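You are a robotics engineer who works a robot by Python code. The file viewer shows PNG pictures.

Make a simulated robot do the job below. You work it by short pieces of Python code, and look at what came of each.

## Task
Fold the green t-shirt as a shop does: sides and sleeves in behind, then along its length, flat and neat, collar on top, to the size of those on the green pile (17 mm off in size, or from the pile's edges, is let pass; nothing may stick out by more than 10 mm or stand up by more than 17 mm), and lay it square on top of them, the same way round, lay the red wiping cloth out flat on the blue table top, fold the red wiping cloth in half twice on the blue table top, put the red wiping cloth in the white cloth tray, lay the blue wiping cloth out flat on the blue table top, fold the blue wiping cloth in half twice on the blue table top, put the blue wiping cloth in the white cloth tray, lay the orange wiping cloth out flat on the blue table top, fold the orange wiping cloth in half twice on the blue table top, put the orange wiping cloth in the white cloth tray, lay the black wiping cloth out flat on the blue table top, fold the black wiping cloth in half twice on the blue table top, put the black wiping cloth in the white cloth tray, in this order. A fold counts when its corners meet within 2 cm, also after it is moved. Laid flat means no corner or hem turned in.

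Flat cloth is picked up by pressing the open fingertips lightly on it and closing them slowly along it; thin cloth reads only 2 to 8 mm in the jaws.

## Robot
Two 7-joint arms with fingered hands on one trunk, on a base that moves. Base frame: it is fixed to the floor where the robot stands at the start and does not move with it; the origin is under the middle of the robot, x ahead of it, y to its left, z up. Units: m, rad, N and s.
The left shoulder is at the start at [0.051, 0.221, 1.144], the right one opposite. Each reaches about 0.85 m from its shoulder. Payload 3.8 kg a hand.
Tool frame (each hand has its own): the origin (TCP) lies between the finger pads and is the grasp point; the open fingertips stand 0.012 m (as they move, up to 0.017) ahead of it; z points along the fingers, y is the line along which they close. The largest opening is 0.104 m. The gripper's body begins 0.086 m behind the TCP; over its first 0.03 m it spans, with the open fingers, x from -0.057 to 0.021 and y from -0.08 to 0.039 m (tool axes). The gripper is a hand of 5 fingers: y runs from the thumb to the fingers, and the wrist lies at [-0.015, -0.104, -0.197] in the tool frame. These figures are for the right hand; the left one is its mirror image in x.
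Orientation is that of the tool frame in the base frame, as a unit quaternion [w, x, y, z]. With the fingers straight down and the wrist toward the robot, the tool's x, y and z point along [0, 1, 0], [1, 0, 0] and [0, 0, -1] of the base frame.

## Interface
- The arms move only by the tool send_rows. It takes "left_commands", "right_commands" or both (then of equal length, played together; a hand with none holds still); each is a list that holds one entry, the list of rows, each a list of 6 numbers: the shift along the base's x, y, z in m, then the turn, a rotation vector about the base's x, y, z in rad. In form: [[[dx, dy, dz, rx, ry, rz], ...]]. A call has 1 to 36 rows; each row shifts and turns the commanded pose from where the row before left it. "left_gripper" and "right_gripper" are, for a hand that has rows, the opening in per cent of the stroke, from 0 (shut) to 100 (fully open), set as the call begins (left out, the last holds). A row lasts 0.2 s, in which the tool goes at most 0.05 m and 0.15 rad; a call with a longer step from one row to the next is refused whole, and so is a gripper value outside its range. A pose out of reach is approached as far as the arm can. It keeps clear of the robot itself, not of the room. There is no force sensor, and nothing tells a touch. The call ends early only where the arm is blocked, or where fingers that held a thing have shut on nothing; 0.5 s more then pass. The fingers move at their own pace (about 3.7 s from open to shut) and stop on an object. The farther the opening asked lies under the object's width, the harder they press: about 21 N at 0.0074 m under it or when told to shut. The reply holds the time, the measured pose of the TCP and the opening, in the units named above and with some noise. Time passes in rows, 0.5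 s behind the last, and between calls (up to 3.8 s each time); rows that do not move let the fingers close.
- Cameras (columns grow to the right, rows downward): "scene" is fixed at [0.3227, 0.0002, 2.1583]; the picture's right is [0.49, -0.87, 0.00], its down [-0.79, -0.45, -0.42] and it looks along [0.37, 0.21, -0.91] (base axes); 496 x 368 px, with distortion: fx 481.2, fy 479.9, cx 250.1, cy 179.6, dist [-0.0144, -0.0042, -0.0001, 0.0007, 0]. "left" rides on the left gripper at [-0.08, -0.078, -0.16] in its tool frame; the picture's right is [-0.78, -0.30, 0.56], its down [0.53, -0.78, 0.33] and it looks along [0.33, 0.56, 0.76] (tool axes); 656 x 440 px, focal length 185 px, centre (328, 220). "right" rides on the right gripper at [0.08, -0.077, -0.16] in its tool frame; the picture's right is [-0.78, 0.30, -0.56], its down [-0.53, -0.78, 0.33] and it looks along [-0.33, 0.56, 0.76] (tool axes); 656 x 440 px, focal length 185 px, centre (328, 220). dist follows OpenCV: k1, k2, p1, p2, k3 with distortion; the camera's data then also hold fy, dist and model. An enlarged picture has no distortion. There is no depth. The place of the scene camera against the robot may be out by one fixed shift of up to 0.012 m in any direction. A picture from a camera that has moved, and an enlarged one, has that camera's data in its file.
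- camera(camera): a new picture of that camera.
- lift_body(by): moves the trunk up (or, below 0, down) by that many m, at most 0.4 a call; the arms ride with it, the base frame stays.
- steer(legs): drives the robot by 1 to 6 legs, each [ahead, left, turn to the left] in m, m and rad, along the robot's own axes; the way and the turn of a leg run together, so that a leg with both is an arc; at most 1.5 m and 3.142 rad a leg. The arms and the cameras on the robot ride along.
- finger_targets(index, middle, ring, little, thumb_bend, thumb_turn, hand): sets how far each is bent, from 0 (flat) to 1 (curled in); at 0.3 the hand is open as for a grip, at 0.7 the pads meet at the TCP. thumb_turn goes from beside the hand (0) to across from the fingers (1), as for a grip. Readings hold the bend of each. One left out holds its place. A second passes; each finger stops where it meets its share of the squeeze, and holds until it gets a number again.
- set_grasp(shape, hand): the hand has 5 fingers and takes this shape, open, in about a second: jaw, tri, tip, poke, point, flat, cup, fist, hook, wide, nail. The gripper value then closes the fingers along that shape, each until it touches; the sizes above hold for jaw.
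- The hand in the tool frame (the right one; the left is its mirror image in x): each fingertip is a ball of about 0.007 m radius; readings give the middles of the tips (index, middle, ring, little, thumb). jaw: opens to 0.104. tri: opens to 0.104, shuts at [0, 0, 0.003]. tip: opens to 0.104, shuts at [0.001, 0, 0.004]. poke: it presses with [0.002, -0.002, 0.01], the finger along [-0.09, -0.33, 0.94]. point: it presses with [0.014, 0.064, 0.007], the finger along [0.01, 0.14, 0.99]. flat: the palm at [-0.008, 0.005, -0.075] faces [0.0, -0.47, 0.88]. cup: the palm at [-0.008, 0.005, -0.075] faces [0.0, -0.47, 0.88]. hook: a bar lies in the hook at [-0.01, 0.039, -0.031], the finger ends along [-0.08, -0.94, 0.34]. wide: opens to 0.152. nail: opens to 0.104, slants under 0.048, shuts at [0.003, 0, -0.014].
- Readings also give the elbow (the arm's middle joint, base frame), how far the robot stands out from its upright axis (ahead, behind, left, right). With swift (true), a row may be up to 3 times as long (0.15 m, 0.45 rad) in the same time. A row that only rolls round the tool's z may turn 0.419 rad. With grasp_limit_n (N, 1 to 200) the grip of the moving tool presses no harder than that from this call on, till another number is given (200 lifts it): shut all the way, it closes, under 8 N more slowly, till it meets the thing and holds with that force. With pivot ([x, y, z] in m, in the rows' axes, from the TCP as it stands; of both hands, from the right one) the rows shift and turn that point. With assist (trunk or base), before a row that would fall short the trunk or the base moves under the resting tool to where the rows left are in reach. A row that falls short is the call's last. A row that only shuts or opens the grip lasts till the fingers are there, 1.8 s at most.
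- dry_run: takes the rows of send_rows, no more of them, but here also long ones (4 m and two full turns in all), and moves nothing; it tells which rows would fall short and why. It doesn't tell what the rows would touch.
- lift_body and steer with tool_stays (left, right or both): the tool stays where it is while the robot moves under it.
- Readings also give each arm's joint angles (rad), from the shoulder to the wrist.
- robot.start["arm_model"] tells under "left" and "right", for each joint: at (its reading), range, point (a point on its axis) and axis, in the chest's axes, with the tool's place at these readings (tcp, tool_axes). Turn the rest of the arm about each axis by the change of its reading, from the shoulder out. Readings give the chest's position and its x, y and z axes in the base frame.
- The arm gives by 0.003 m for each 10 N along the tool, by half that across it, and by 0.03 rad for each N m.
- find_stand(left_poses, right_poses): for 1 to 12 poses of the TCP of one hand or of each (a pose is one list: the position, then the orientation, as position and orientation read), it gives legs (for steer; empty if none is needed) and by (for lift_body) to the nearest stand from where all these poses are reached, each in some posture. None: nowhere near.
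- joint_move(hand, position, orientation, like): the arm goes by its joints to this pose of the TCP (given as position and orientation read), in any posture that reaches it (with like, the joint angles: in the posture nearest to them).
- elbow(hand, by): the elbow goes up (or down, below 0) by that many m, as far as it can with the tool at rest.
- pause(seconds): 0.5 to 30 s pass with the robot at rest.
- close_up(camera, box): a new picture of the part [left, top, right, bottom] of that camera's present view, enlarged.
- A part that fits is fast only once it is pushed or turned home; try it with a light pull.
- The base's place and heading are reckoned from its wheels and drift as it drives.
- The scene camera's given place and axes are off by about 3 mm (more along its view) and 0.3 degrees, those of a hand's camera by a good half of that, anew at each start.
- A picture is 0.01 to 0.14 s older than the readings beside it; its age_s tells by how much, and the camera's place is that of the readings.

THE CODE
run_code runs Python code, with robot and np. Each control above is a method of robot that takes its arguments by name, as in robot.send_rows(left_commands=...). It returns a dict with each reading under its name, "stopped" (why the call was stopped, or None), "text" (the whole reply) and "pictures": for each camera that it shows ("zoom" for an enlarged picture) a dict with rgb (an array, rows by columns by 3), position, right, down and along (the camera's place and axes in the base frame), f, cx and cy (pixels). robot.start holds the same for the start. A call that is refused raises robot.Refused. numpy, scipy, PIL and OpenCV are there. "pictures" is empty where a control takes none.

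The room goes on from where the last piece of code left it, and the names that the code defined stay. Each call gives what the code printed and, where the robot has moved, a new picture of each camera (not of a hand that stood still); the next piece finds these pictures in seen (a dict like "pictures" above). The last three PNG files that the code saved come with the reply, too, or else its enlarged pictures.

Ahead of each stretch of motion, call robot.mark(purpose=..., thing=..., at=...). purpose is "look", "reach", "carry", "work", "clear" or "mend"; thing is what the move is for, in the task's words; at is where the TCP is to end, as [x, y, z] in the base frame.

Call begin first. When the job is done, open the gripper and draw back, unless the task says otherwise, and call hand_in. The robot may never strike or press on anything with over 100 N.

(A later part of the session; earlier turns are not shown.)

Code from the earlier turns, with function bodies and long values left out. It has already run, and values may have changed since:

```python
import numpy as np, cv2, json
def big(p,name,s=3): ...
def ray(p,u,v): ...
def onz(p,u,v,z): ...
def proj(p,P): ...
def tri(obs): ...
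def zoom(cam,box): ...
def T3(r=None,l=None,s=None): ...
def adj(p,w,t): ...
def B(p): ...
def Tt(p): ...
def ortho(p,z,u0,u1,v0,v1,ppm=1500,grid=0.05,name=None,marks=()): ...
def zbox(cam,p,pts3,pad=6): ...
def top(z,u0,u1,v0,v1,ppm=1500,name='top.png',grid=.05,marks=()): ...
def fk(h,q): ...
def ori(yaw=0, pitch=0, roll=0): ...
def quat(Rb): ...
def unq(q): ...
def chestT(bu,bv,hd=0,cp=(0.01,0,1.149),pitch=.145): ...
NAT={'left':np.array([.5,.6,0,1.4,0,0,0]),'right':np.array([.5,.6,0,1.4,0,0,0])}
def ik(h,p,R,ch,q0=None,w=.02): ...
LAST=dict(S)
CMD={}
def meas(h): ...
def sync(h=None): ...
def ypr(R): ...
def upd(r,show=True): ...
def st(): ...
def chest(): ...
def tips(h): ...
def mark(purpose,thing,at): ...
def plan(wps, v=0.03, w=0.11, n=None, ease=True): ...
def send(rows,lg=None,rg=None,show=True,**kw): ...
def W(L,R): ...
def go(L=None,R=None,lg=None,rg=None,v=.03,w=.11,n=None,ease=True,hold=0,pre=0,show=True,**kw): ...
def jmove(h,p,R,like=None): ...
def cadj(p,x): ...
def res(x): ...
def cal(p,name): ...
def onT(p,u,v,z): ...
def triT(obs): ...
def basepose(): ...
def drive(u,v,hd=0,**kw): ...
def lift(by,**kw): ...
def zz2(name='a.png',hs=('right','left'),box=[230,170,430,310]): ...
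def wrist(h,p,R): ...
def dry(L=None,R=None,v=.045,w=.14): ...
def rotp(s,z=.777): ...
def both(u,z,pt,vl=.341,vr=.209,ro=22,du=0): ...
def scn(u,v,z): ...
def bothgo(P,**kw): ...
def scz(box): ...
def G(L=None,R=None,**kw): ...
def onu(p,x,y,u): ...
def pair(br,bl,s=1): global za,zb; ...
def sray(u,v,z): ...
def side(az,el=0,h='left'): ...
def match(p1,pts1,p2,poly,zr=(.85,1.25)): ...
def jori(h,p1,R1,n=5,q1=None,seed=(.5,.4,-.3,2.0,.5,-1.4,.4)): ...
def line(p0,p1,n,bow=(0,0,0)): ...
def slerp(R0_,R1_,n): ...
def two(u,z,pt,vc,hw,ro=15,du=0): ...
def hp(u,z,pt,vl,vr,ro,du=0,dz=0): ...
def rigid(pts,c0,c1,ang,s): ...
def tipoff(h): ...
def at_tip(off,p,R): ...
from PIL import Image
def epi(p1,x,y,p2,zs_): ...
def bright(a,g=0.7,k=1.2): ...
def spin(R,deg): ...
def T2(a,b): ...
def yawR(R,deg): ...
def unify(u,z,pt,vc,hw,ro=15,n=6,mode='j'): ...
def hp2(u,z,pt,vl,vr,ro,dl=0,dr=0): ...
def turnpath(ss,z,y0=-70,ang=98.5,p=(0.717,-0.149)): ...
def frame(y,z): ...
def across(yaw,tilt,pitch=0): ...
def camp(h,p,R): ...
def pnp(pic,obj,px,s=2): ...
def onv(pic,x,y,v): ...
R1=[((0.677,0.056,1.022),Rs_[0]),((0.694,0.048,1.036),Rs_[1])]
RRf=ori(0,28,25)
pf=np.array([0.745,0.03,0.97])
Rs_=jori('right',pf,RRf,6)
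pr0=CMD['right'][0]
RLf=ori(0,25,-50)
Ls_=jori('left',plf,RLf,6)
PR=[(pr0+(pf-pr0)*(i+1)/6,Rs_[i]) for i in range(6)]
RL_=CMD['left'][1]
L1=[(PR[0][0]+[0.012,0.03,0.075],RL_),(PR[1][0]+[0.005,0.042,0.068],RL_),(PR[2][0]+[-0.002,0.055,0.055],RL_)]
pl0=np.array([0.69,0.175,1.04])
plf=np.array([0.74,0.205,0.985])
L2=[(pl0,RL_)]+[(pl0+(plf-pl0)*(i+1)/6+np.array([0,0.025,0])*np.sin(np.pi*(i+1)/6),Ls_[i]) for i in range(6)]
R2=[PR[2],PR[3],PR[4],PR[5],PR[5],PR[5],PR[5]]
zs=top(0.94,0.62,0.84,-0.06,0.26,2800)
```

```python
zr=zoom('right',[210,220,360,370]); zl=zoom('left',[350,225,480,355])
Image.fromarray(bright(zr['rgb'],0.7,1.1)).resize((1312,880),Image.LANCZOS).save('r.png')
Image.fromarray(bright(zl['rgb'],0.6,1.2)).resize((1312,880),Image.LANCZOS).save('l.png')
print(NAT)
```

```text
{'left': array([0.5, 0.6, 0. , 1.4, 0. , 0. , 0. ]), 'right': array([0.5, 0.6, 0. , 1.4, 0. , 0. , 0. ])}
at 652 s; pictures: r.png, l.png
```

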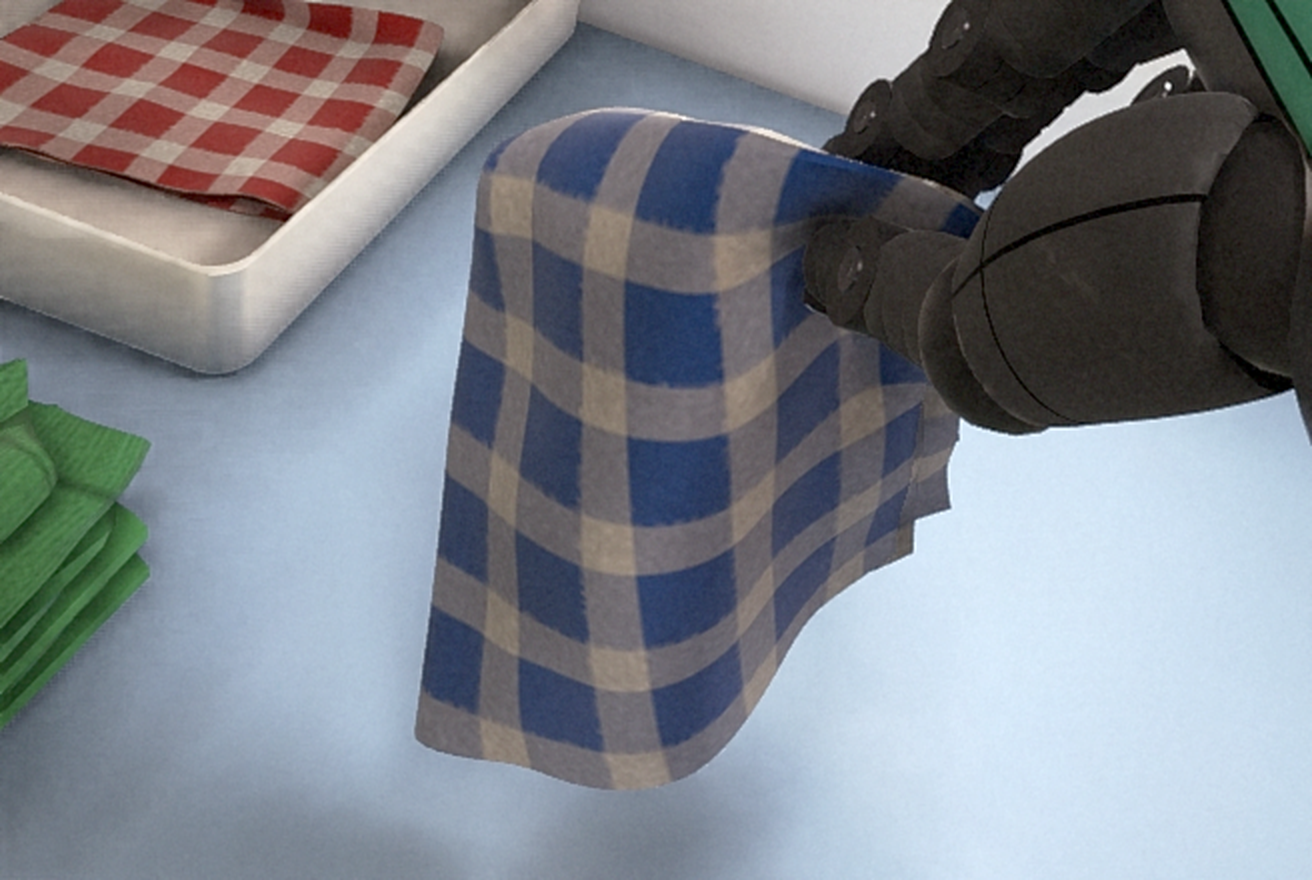

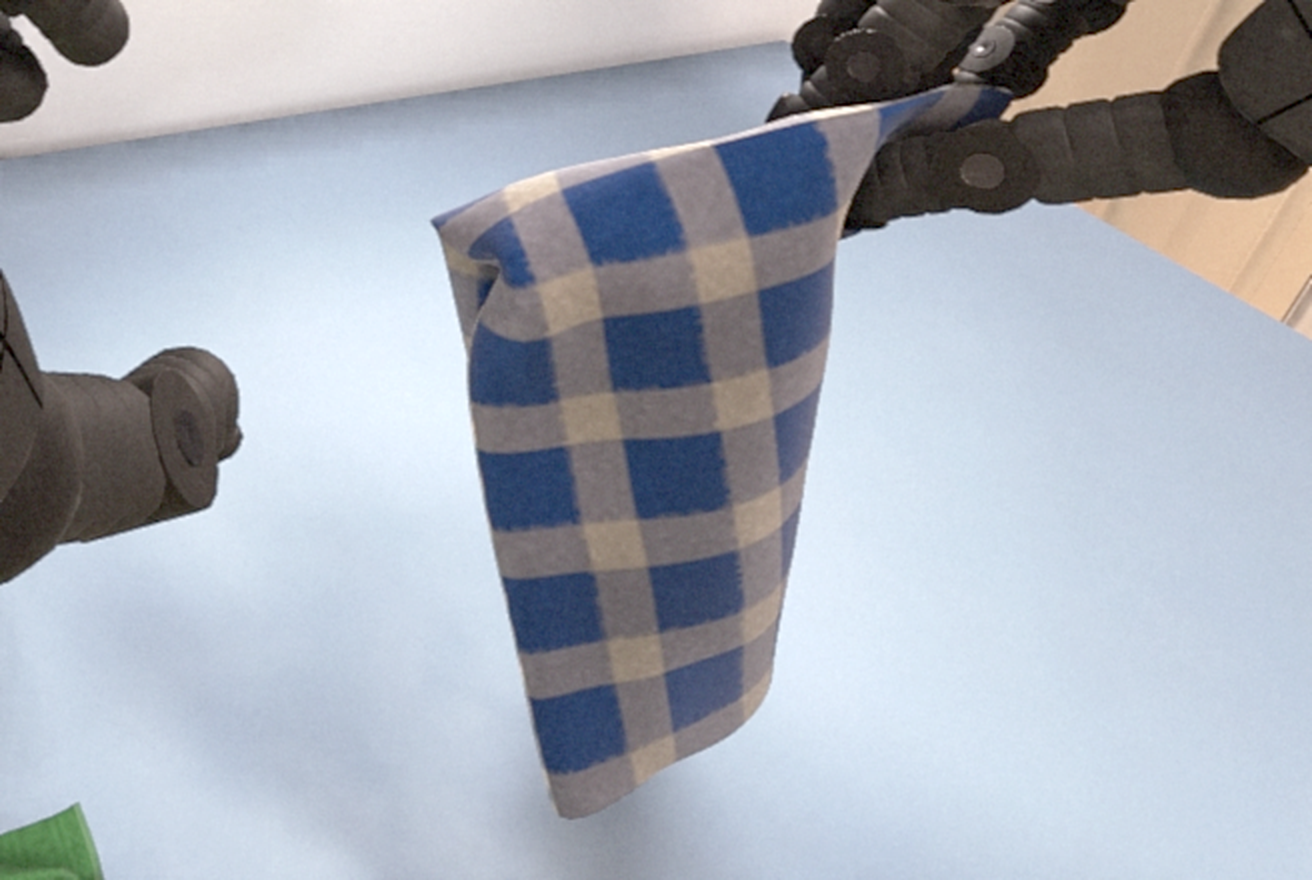

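```python
for n,a,b in (('c5r4',(512,205),(570,300)),('c5r3',(605,242),(722,272)),('c4r4',(515,345),(590,420)),('c4r3',(605,398),(742,397)),('bl',(418,742),(560,815)),('c2r4',(500,630),(636,660)),('c6r3',(650,110),(685,148)),('c6r4',(560,120),(535,190))):
    print(n,T2(a,b))
print(epi(zl,216,110,zr,np.arange(0.92,0.965,0.005)))
print(np.round(tips('right'),3))
q=proj(zs,B([0.779,0.095,0.94]));print(triT([(zl,216,110),(zs,*q)]))
```

```text
c5r4 ([0.742, 0.094, 0.941], np.float64(3.5))
c5r3 ([0.729, 0.072, 0.953], np.float64(3.6))
c4r4 ([0.734, 0.086, 0.913], np.float64(4.3))
c4r3 ([0.721, 0.063, 0.926], np.float64(4.0))
bl ([0.709, 0.083, 0.814], np.float64(4.3))
c2r4 ([0.714, 0.072, 0.857], np.float64(4.5))
c6r3 ([0.744, 0.073, 0.972], np.float64(2.2))
c6r4 ([0.757, 0.093, 0.954], np.float64(2.2))
[(np.float64(0.92), [0.791, 0.086], 318, 80), (np.float64(0.925), [0.786, 0.091], 305, 75), (np.float64(0.93), [0.781, 0.096], 291, 69), (np.float64(0.935), [0.775, 0.102], 276, 62), (np.float64(0.94), [0.77, 0.107], 261, 55), (np.float64(0.945), [0.765, 0.112], 244, 48), (np.float64(0.95), [0.76, 0.117], 226, 41), (np.float64(0.955), [0.754, 0.123], 207, 33), (np.float64(0.96), [0.749, 0.128], 187, 24)]
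[[ 0.749  0.037  0.972]
 [ 0.753  0.023  0.964]
 [ 0.751  0.005  0.96 ]
 [ 0.749 -0.013  0.966]
 [ 0.737  0.032  0.964]]
(array([0.782, 0.096, 0.93 ]), [array([-1.4, -1.3]), array([0.2, 0.9])])
at 652 s; pictures: none, as the robot has not moved
```

```python
pr0,Rr0=CMD['right']
pr1=np.array([0.715,0.03,0.972]); Rr1=ori(22,28,25)
tf=lambda p:pr1+Rr1@Rr0.T@(np.array(p)-pr0)
pgl=tf([0.750,0.088,0.940]); print('grasp',np.round(pgl,3),'corner',np.round(tf([0.782,0.096,0.93]),3))
RLg=ori(-18,12,-56); ppre=pgl-0.075*RLg[:,2]
print(np.round(RLg[:,2],2),np.round(ppre,3),np.round(wrist('left',pgl,RLg),3),np.round(camp('left',pgl,RLg),3),np.round(camp('right',pr1,Rr1),3))
c,Rc=chest()
q1,e,el,wr=ik('left',ppre,RLg,(c,Rc),(.8,1.1,-.7,2.3,.4,-.5,1.9));print(np.round(q1,2),e,np.round(el,3))
q0=np.array(LAST['left_joint angles'])
for s in np.linspace(0,1,9):
    a,b,P_,_=fk('left',q0+(q1-q0)*s);print(round(s,2),np.round(c+Rc@a,3),np.round(Rc@b[:,2],2),'wr',np.round(c+Rc@P_[5],3),'el',np.round(c+Rc@P_[3],3))
dry(R=[(pr1,Rr1)])
```

```text
grasp [0.698 0.086 0.942] corner [0.725 0.105 0.932]
[-0.15 -0.82 -0.55] [0.709 0.147 0.983] [0.635 0.287 1.016] [0.622 0.203 1.078] [ 0.571 -0.023  1.093]
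[ 0.9   1.03 -0.68  2.14  1.6  -0.64  0.67] 8.424962008841553e-06 [0.42  0.574 0.974]
0.0 [0.739 0.205 0.985] [ 0.27 -0.77 -0.58] wr [0.595 0.366 1.045] el [0.392 0.606 1.142]
0.12 [0.718 0.165 0.995] [ 0.14 -0.82 -0.55] wr [0.603 0.349 1.048] el [0.409 0.601 1.132]
0.25 [0.696 0.132 1.002] [ 0.02 -0.85 -0.53] wr [0.61  0.333 1.051] el [0.424 0.596 1.117]
0.38 [0.677 0.11  1.007] [-0.1  -0.85 -0.52] wr [0.616 0.319 1.055] el [0.436 0.592 1.099]
0.5 [0.664 0.097 1.009] [-0.18 -0.84 -0.52] wr [0.622 0.311 1.058] el [0.444 0.587 1.076]
0.62 [0.66  0.093 1.009] [-0.22 -0.83 -0.52] wr [0.628 0.308 1.061] el [0.446 0.583 1.052]
0.75 [0.667 0.099 1.005] [-0.23 -0.82 -0.53] wr [0.634 0.313 1.062] el [0.444 0.579 1.026]
0.88 [0.684 0.117 0.997] [-0.21 -0.82 -0.53] wr [0.64  0.327 1.061] el [0.435 0.576 0.999]
1.0 [0.709 0.147 0.983] [-0.15 -0.82 -0.55] wr [0.645 0.349 1.057] el [0.42  0.574 0.974]
dry ok
at 652 s; pictures: scene
```

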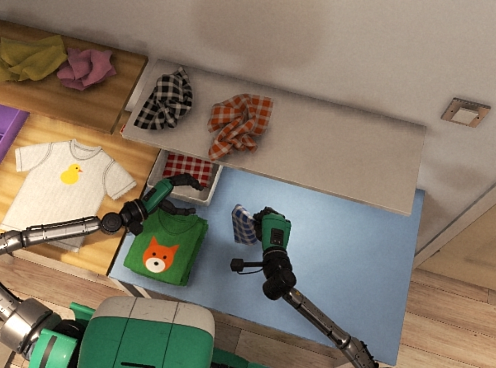

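```python
Lp=[(ppre,RLg),(pgl,RLg),((0.72,0.13,0.96),ori(0,35,-26)),((0.74,0.15,0.96),ori(0,55,-26))]
dry(L=Lp[:2]); dry(L=Lp)
```

```text
dry ok
left hand would fall short: row 9, 10, 11 (row 9: joint 3, 5 at its end (1 is at the shoulder); short by 0.011 m and 0.14 rad; another posture of the arm reaches the last pose; with assist the robot looks for a place from which the rows are in reach)
at 652 s; pictures: scene
```

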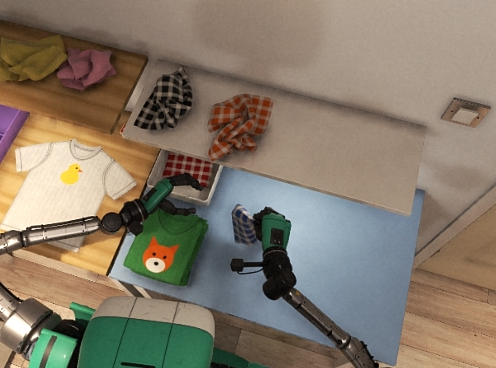

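```python
mark('mend','blue wiping cloth',ppre)
G([(ppre,RLg)],[(pr1,Rr1)],v=0.02,show=False)
r=robot.elbow(hand='left',by=-0.16);upd(r,False);sync();st()
print(r['stopped'])
dry(L=Lp[1:])
zr=zoom('right',[200,200,380,380]); zl=zoom('left',[290,200,450,360])
Image.fromarray(bright(zr['rgb'],0.7,1.1)).resize((1312,880),Image.LANCZOS).save('r.png')
Image.fromarray(bright(zl['rgb'],0.6,1.2)).resize((1312,880),Image.LANCZOS).save('l.png')
zs=top(0.945,0.60,0.80,-0.02,0.22,3400)
```

```text
dry ok
l [0.708 0.147 0.984] [-17.8  12.1 -56. ] err [0. 0. 0.] w 0.047 elb [0.419 0.576 0.979] q [ 0.91  1.04 -0.7   2.14  1.61 -0.62  0.68]
r [0.714 0.029 0.973] [22.  27.9 24.9] err [0. 0. 0.] w 0.0 elb [ 0.387 -0.381  1.033] q [ 1.05  1.27 -0.86  2.35  1.01 -0.56  0.86]
None
dry ok
at 656 s; pictures: scene, right, left, r.png, l.png, top.png
```

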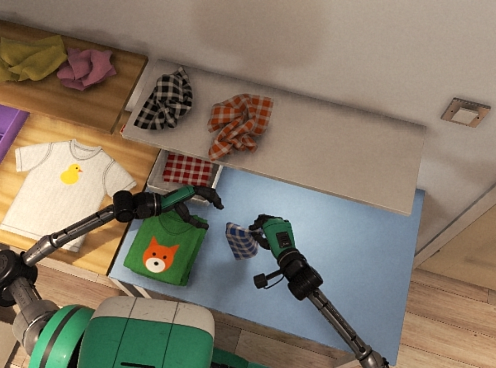

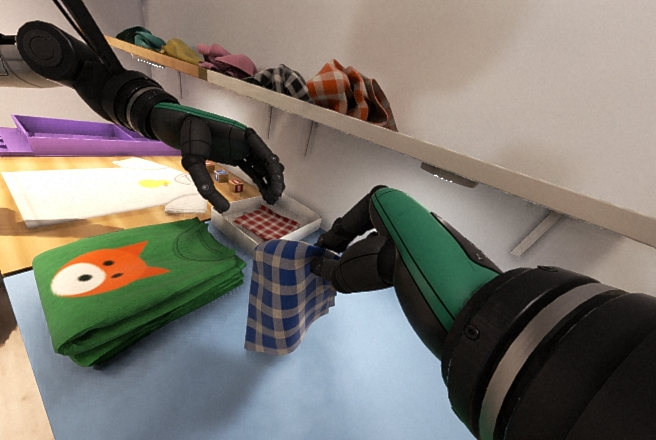

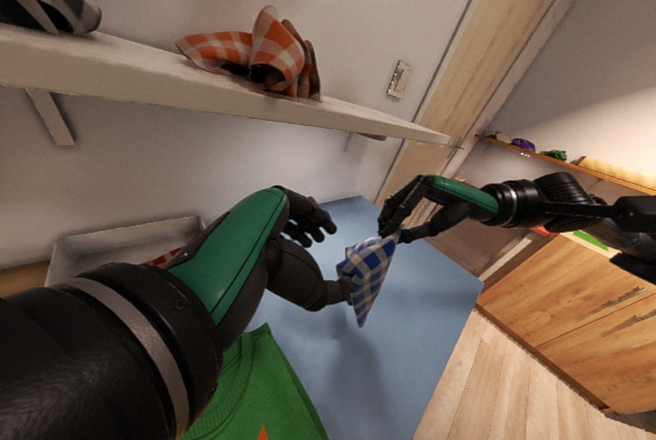

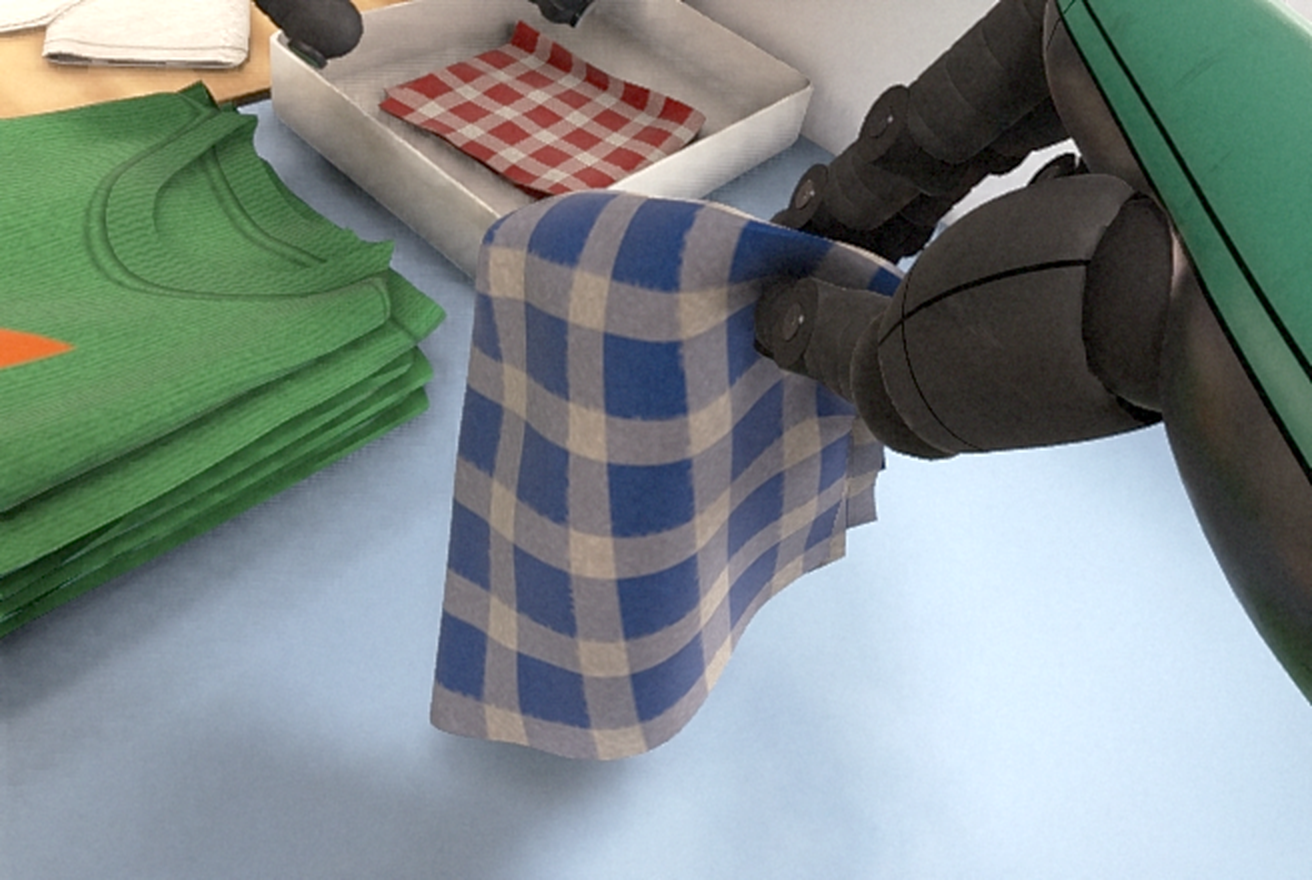

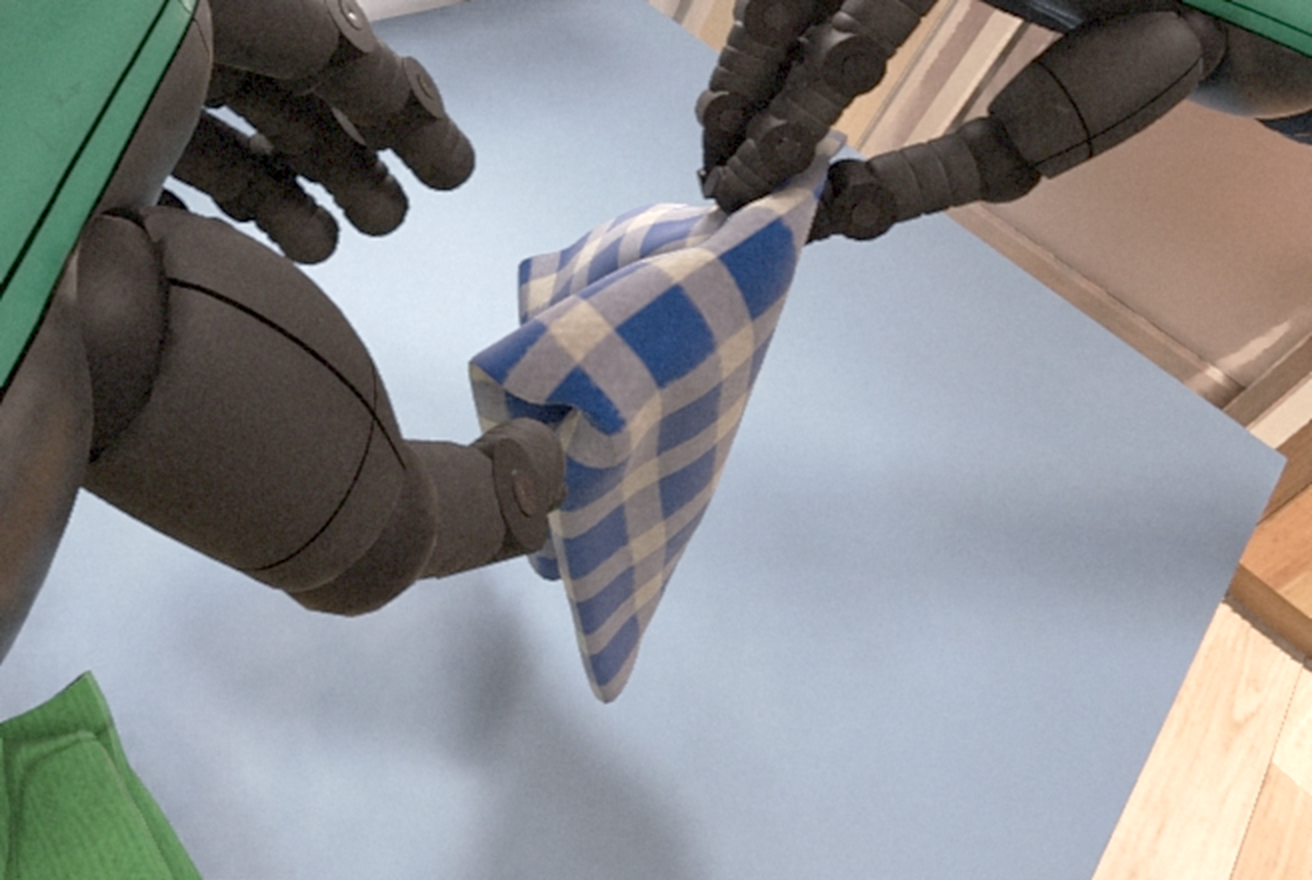

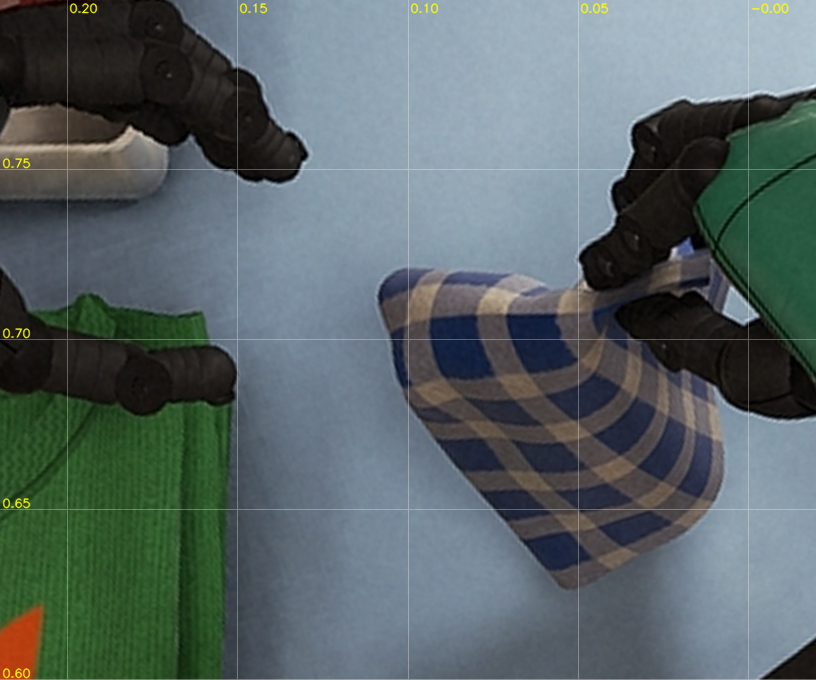

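```python
RLg=ori(-10,12,-54); pgl=np.array([0.702,0.089,0.946])
mark('mend','blue wiping cloth',pgl)
G(L=[(pgl-0.035*RLg[:,2],RLg),(pgl,RLg)],v=0.015,show=False)
zl=zoom('left',[290,200,450,360]);Image.fromarray(bright(zl['rgb'],0.6,1.2)).resize((1312,880),Image.LANCZOS).save('l.png')
zr=zoom('right',[200,200,380,380]);Image.fromarray(bright(zr['rgb'],0.7,1.1)).resize((1312,880),Image.LANCZOS).save('r.png')
print(np.round(tips('left'),3))
zs=top(0.95,0.62,0.78,0.0,0.18,4000)
```

```text
dry ok
[[0.73  0.077 0.955]
 [0.734 0.087 0.941]
 [0.739 0.097 0.93 ]
 [0.745 0.115 0.926]
 [0.672 0.091 0.938]]
at 658 s; pictures: scene, left, l.png, r.png, top.png
```

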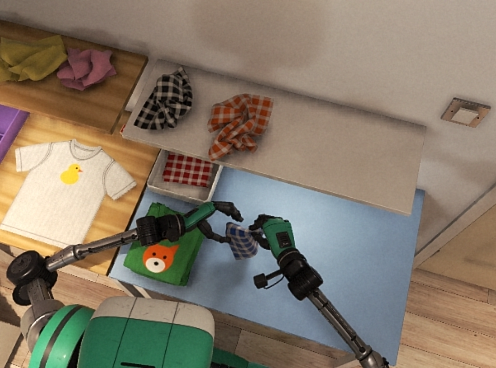

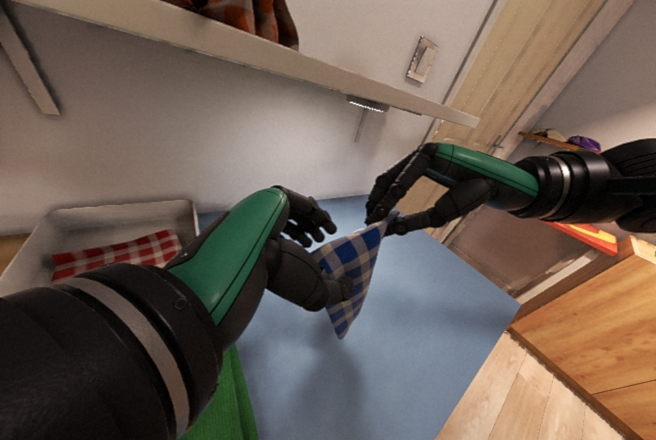

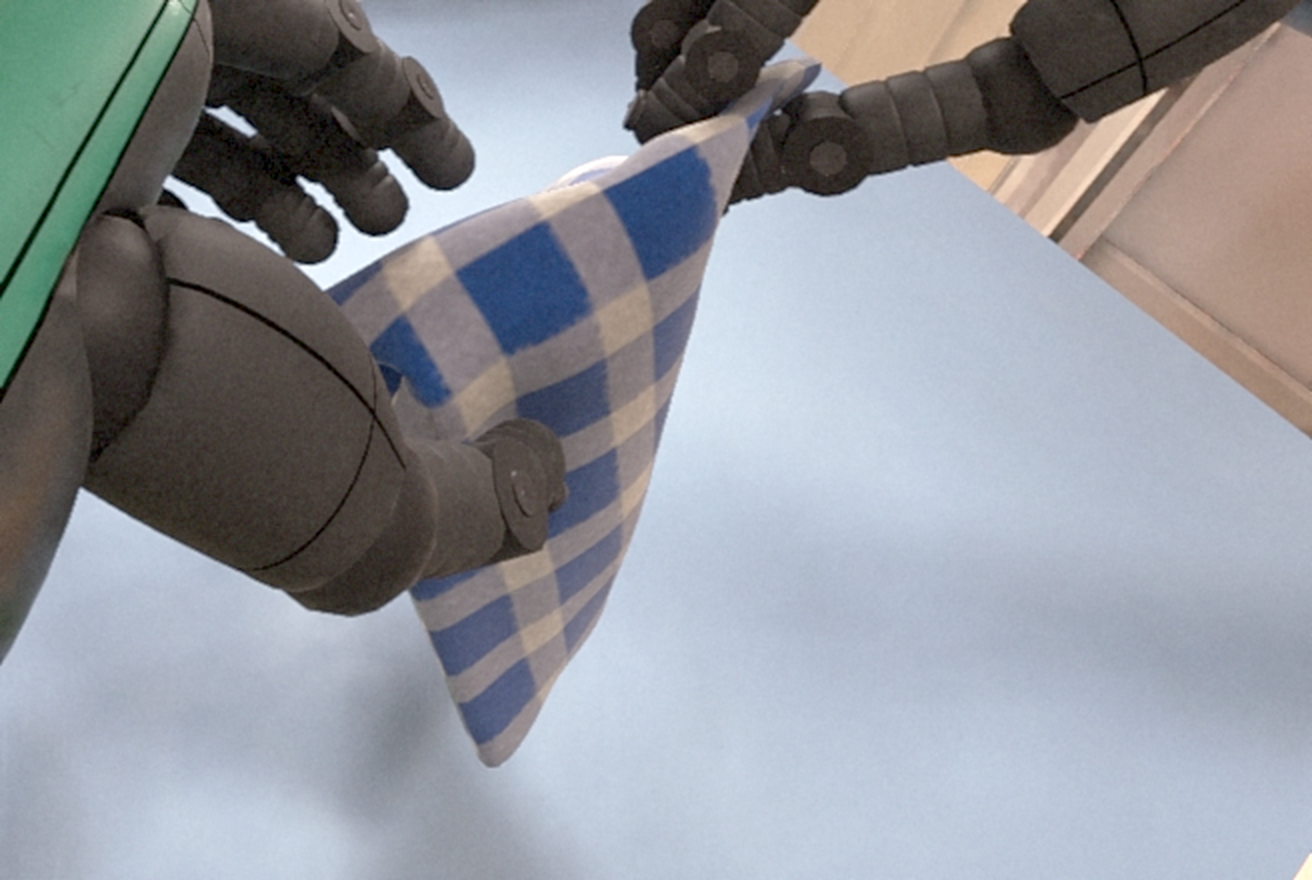

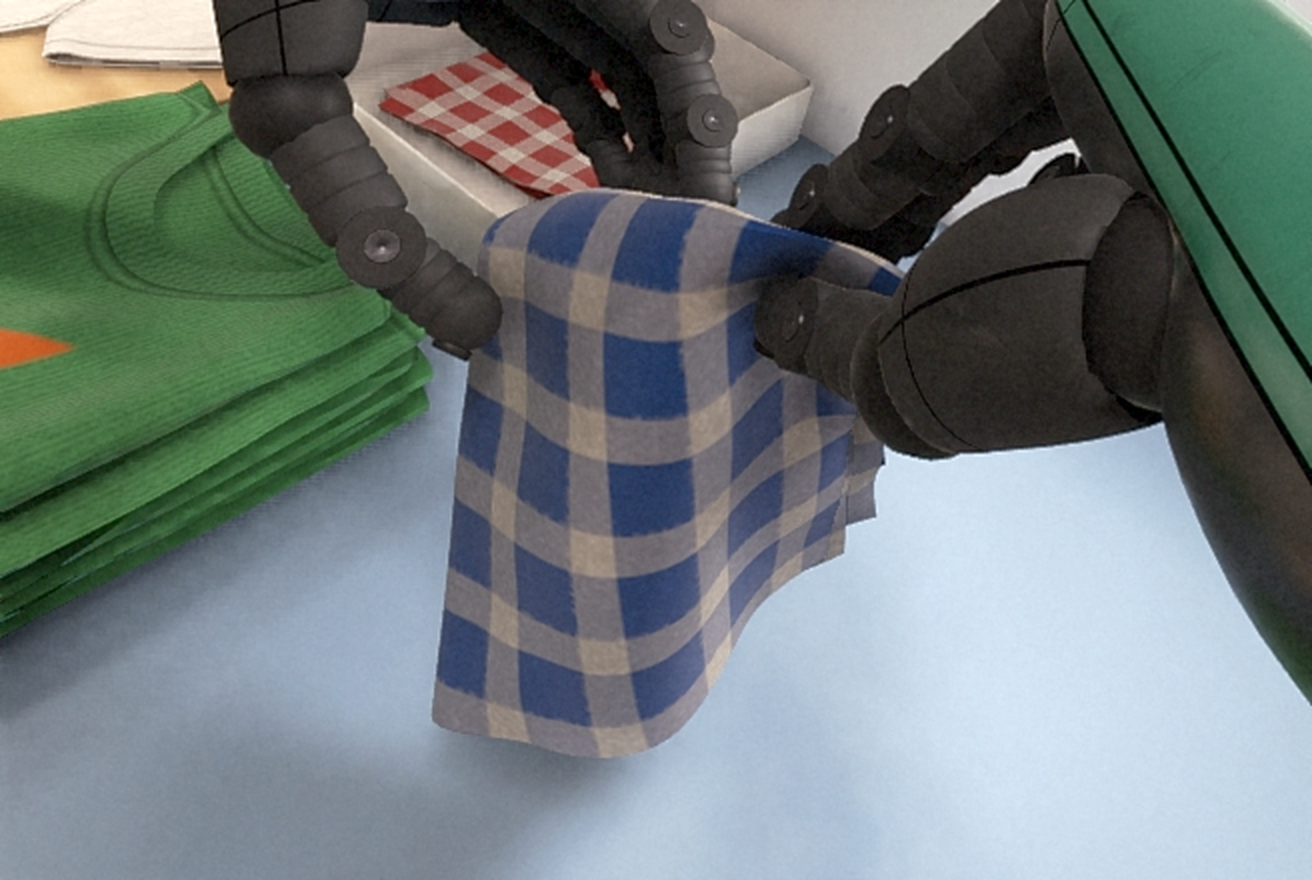

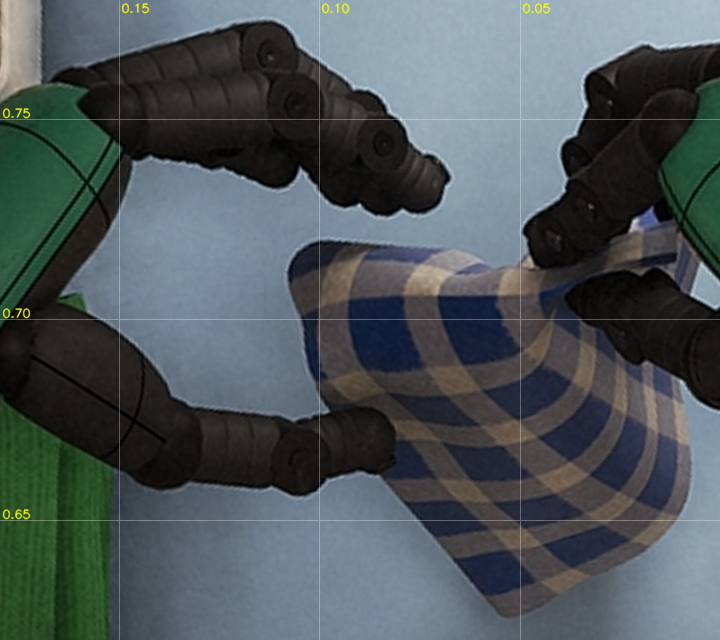

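```python
go(L=[(pgl+[0,0,0.002],RLg)],lg=0,n=2,ease=False,hold=7,show=False)
print(np.linalg.norm(CMD['left'][0]-CMD['right'][0]))
Lu,Ru=unify(0.72,0.985,35,0.065,0.0375,ro=26,n=5,mode='s')
mark('mend','blue wiping cloth',Lu[-1][0])
G(Lu,Ru,v=0.015)
zr=zoom('right',[190,210,390,410]); zl=zoom('left',[266,210,466,410])
Image.fromarray(bright(zr['rgb'],0.7,1.1)).resize((1312,880),Image.LANCZOS).save('r.png')
Image.fromarray(bright(zl['rgb'],0.6,1.2)).resize((1312,880),Image.LANCZOS).save('l.png')
```

```text
0.06616471923119918
right hand would fall short: row 6 (row 6: joint 4 at its end (1 is at the shoulder); short by 0.004 m and 0.052 rad; the last pose is in reach with the trunk moved by 0.05 m; with assist the robot looks for a place from which the rows are in reach)
Traceback (most recent call last):
  File "code245", line 5, in <module>
    G(Lu,Ru,v=0.015)
    ~^^^^^^^^^^^^^^^
  File "code66", line 3, in G
    if not dry(L,R): raise RuntimeError('dry')
                     ^^^^^^^^^^^^^^^^^^^^^^^^^
RuntimeError: dry
at 660 s; pictures: scene, left
```

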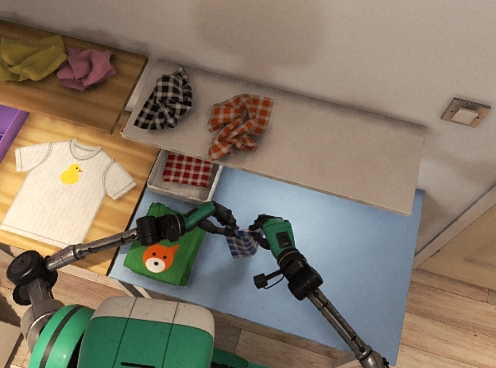

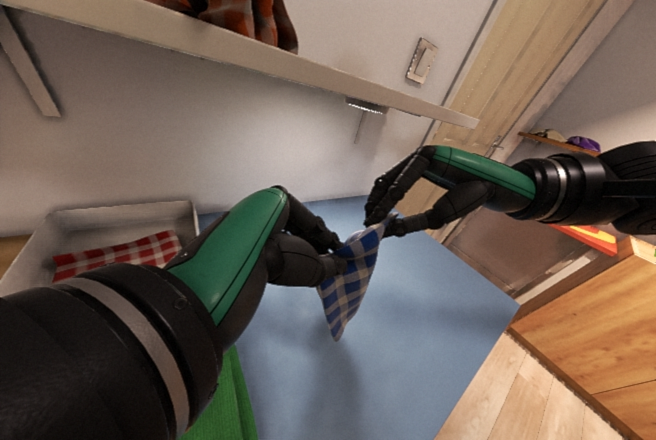

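```python
Lu,Ru=unify(0.755,0.985,42,0.112,0.037,ro=26,n=5,mode='s')
mark('mend','blue wiping cloth',Lu[-1][0])
G(Lu,Ru,v=0.02)
zr=zoom('right',[190,210,390,410]); zl=zoom('left',[266,210,466,410])
Image.fromarray(bright(zr['rgb'],0.7,1.1)).resize((1312,880),Image.LANCZOS).save('r.png')
Image.fromarray(bright(zl['rgb'],0.6,1.2)).resize((1312,880),Image.LANCZOS).save('l.png')
```

```text
dry ok
l [0.755 0.149 0.984] [  0.1  41.7 -26.3] err [-0.4 -0.3 -0.6] w 0.0 elb [0.438 0.53  0.926] q [ 0.83  0.81 -0.81  2.39  0.   -1.01  1.33]
r [0.755 0.075 0.985] [-0.3 42.3 26.6] err [0.2 0.5 0.1] w 0.0 elb [ 0.439 -0.312  0.934] q [ 0.87  0.84 -0.85  2.39 -0.01 -1.    1.38]
at 664 s; pictures: scene, right, left, r.png, l.png
```

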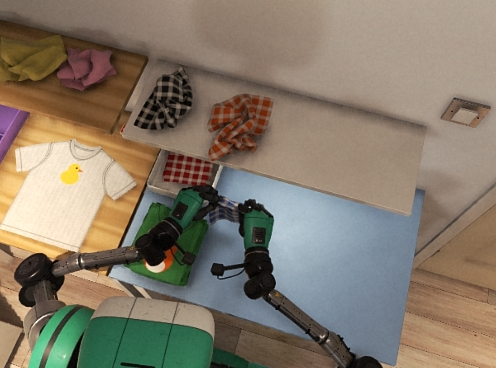

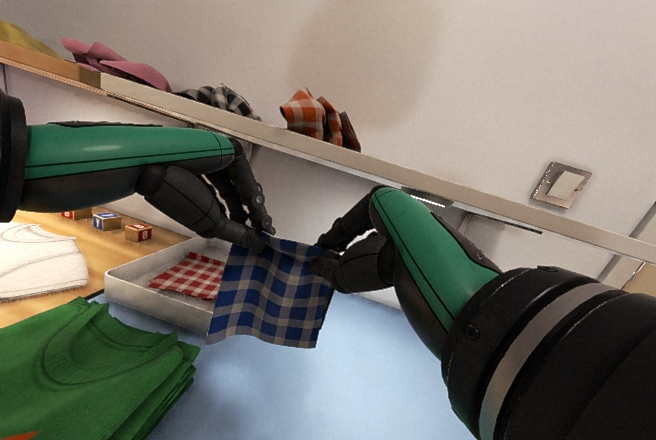

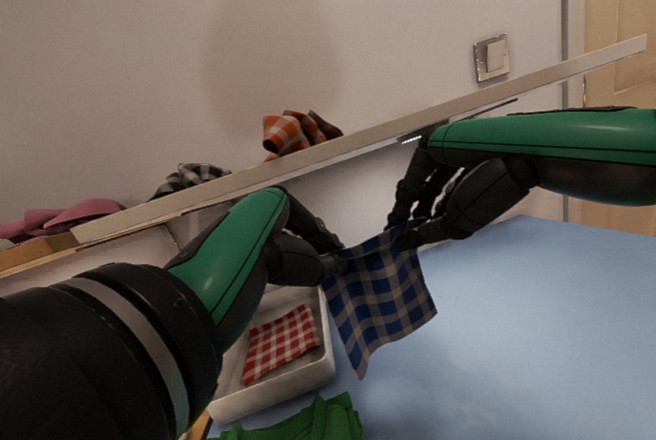

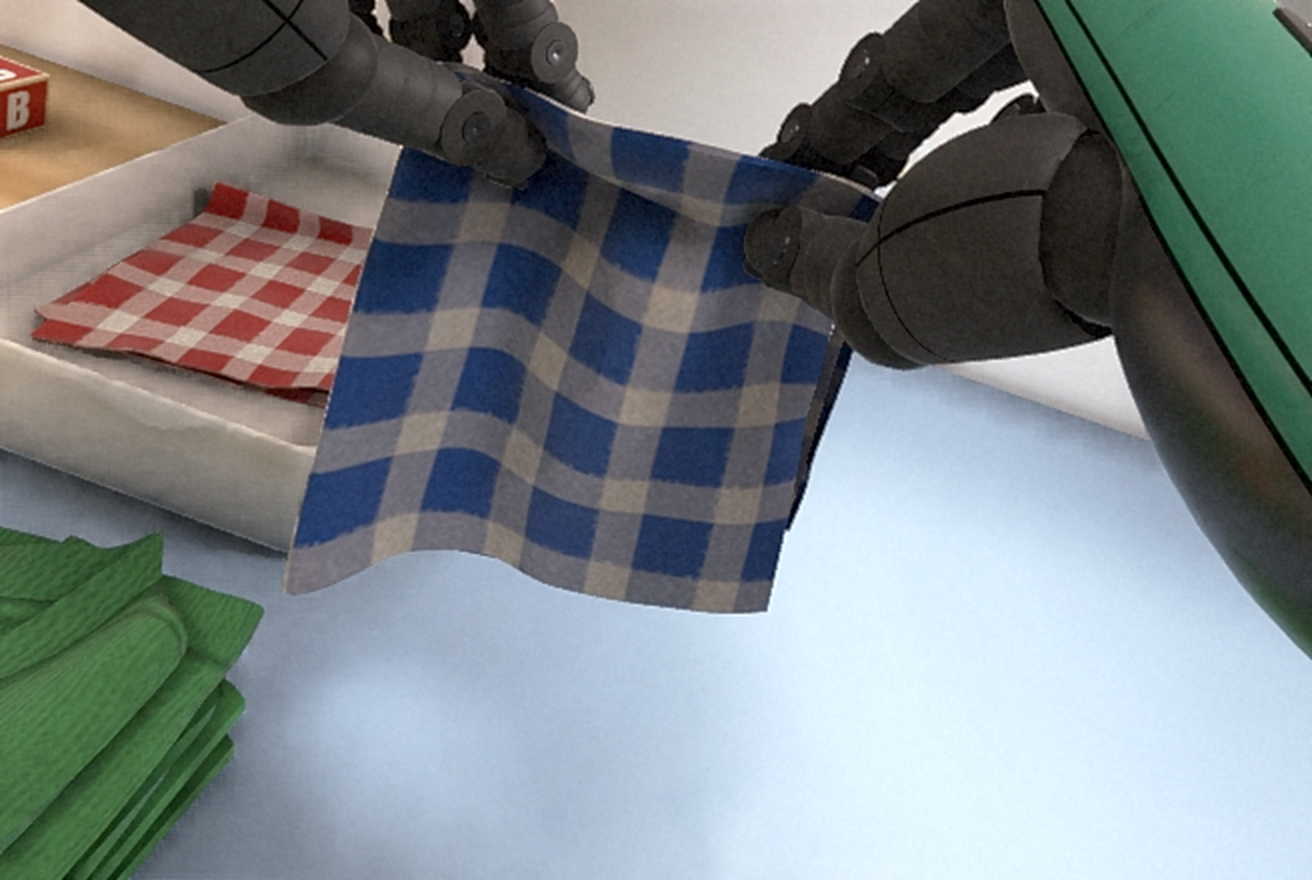

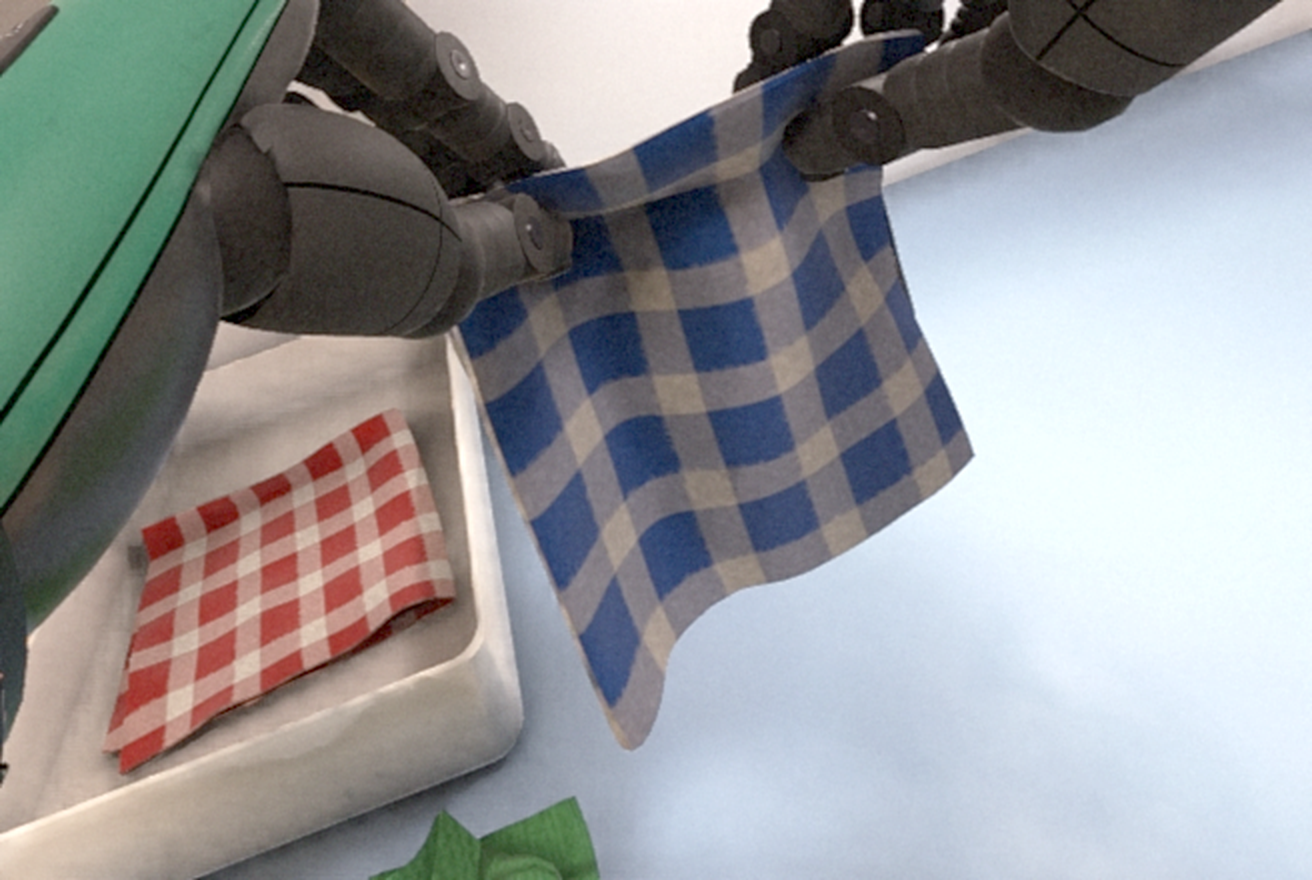

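```python
zr=zoom('right',[140,240,240,310]); zl=zoom('left',[225,295,335,395])
Image.fromarray(bright(zr['rgb'],0.7,1.1)).resize((1312,880),Image.LANCZOS).save('r.png')
Image.fromarray(bright(zl['rgb'],0.7,1.1)).resize((1312,880),Image.LANCZOS).save('l.png')
zs=top(0.765,0.80,0.97,0.20,0.42,4000)
```

```text
at 664 s; pictures: r.png, l.png, top.png
```

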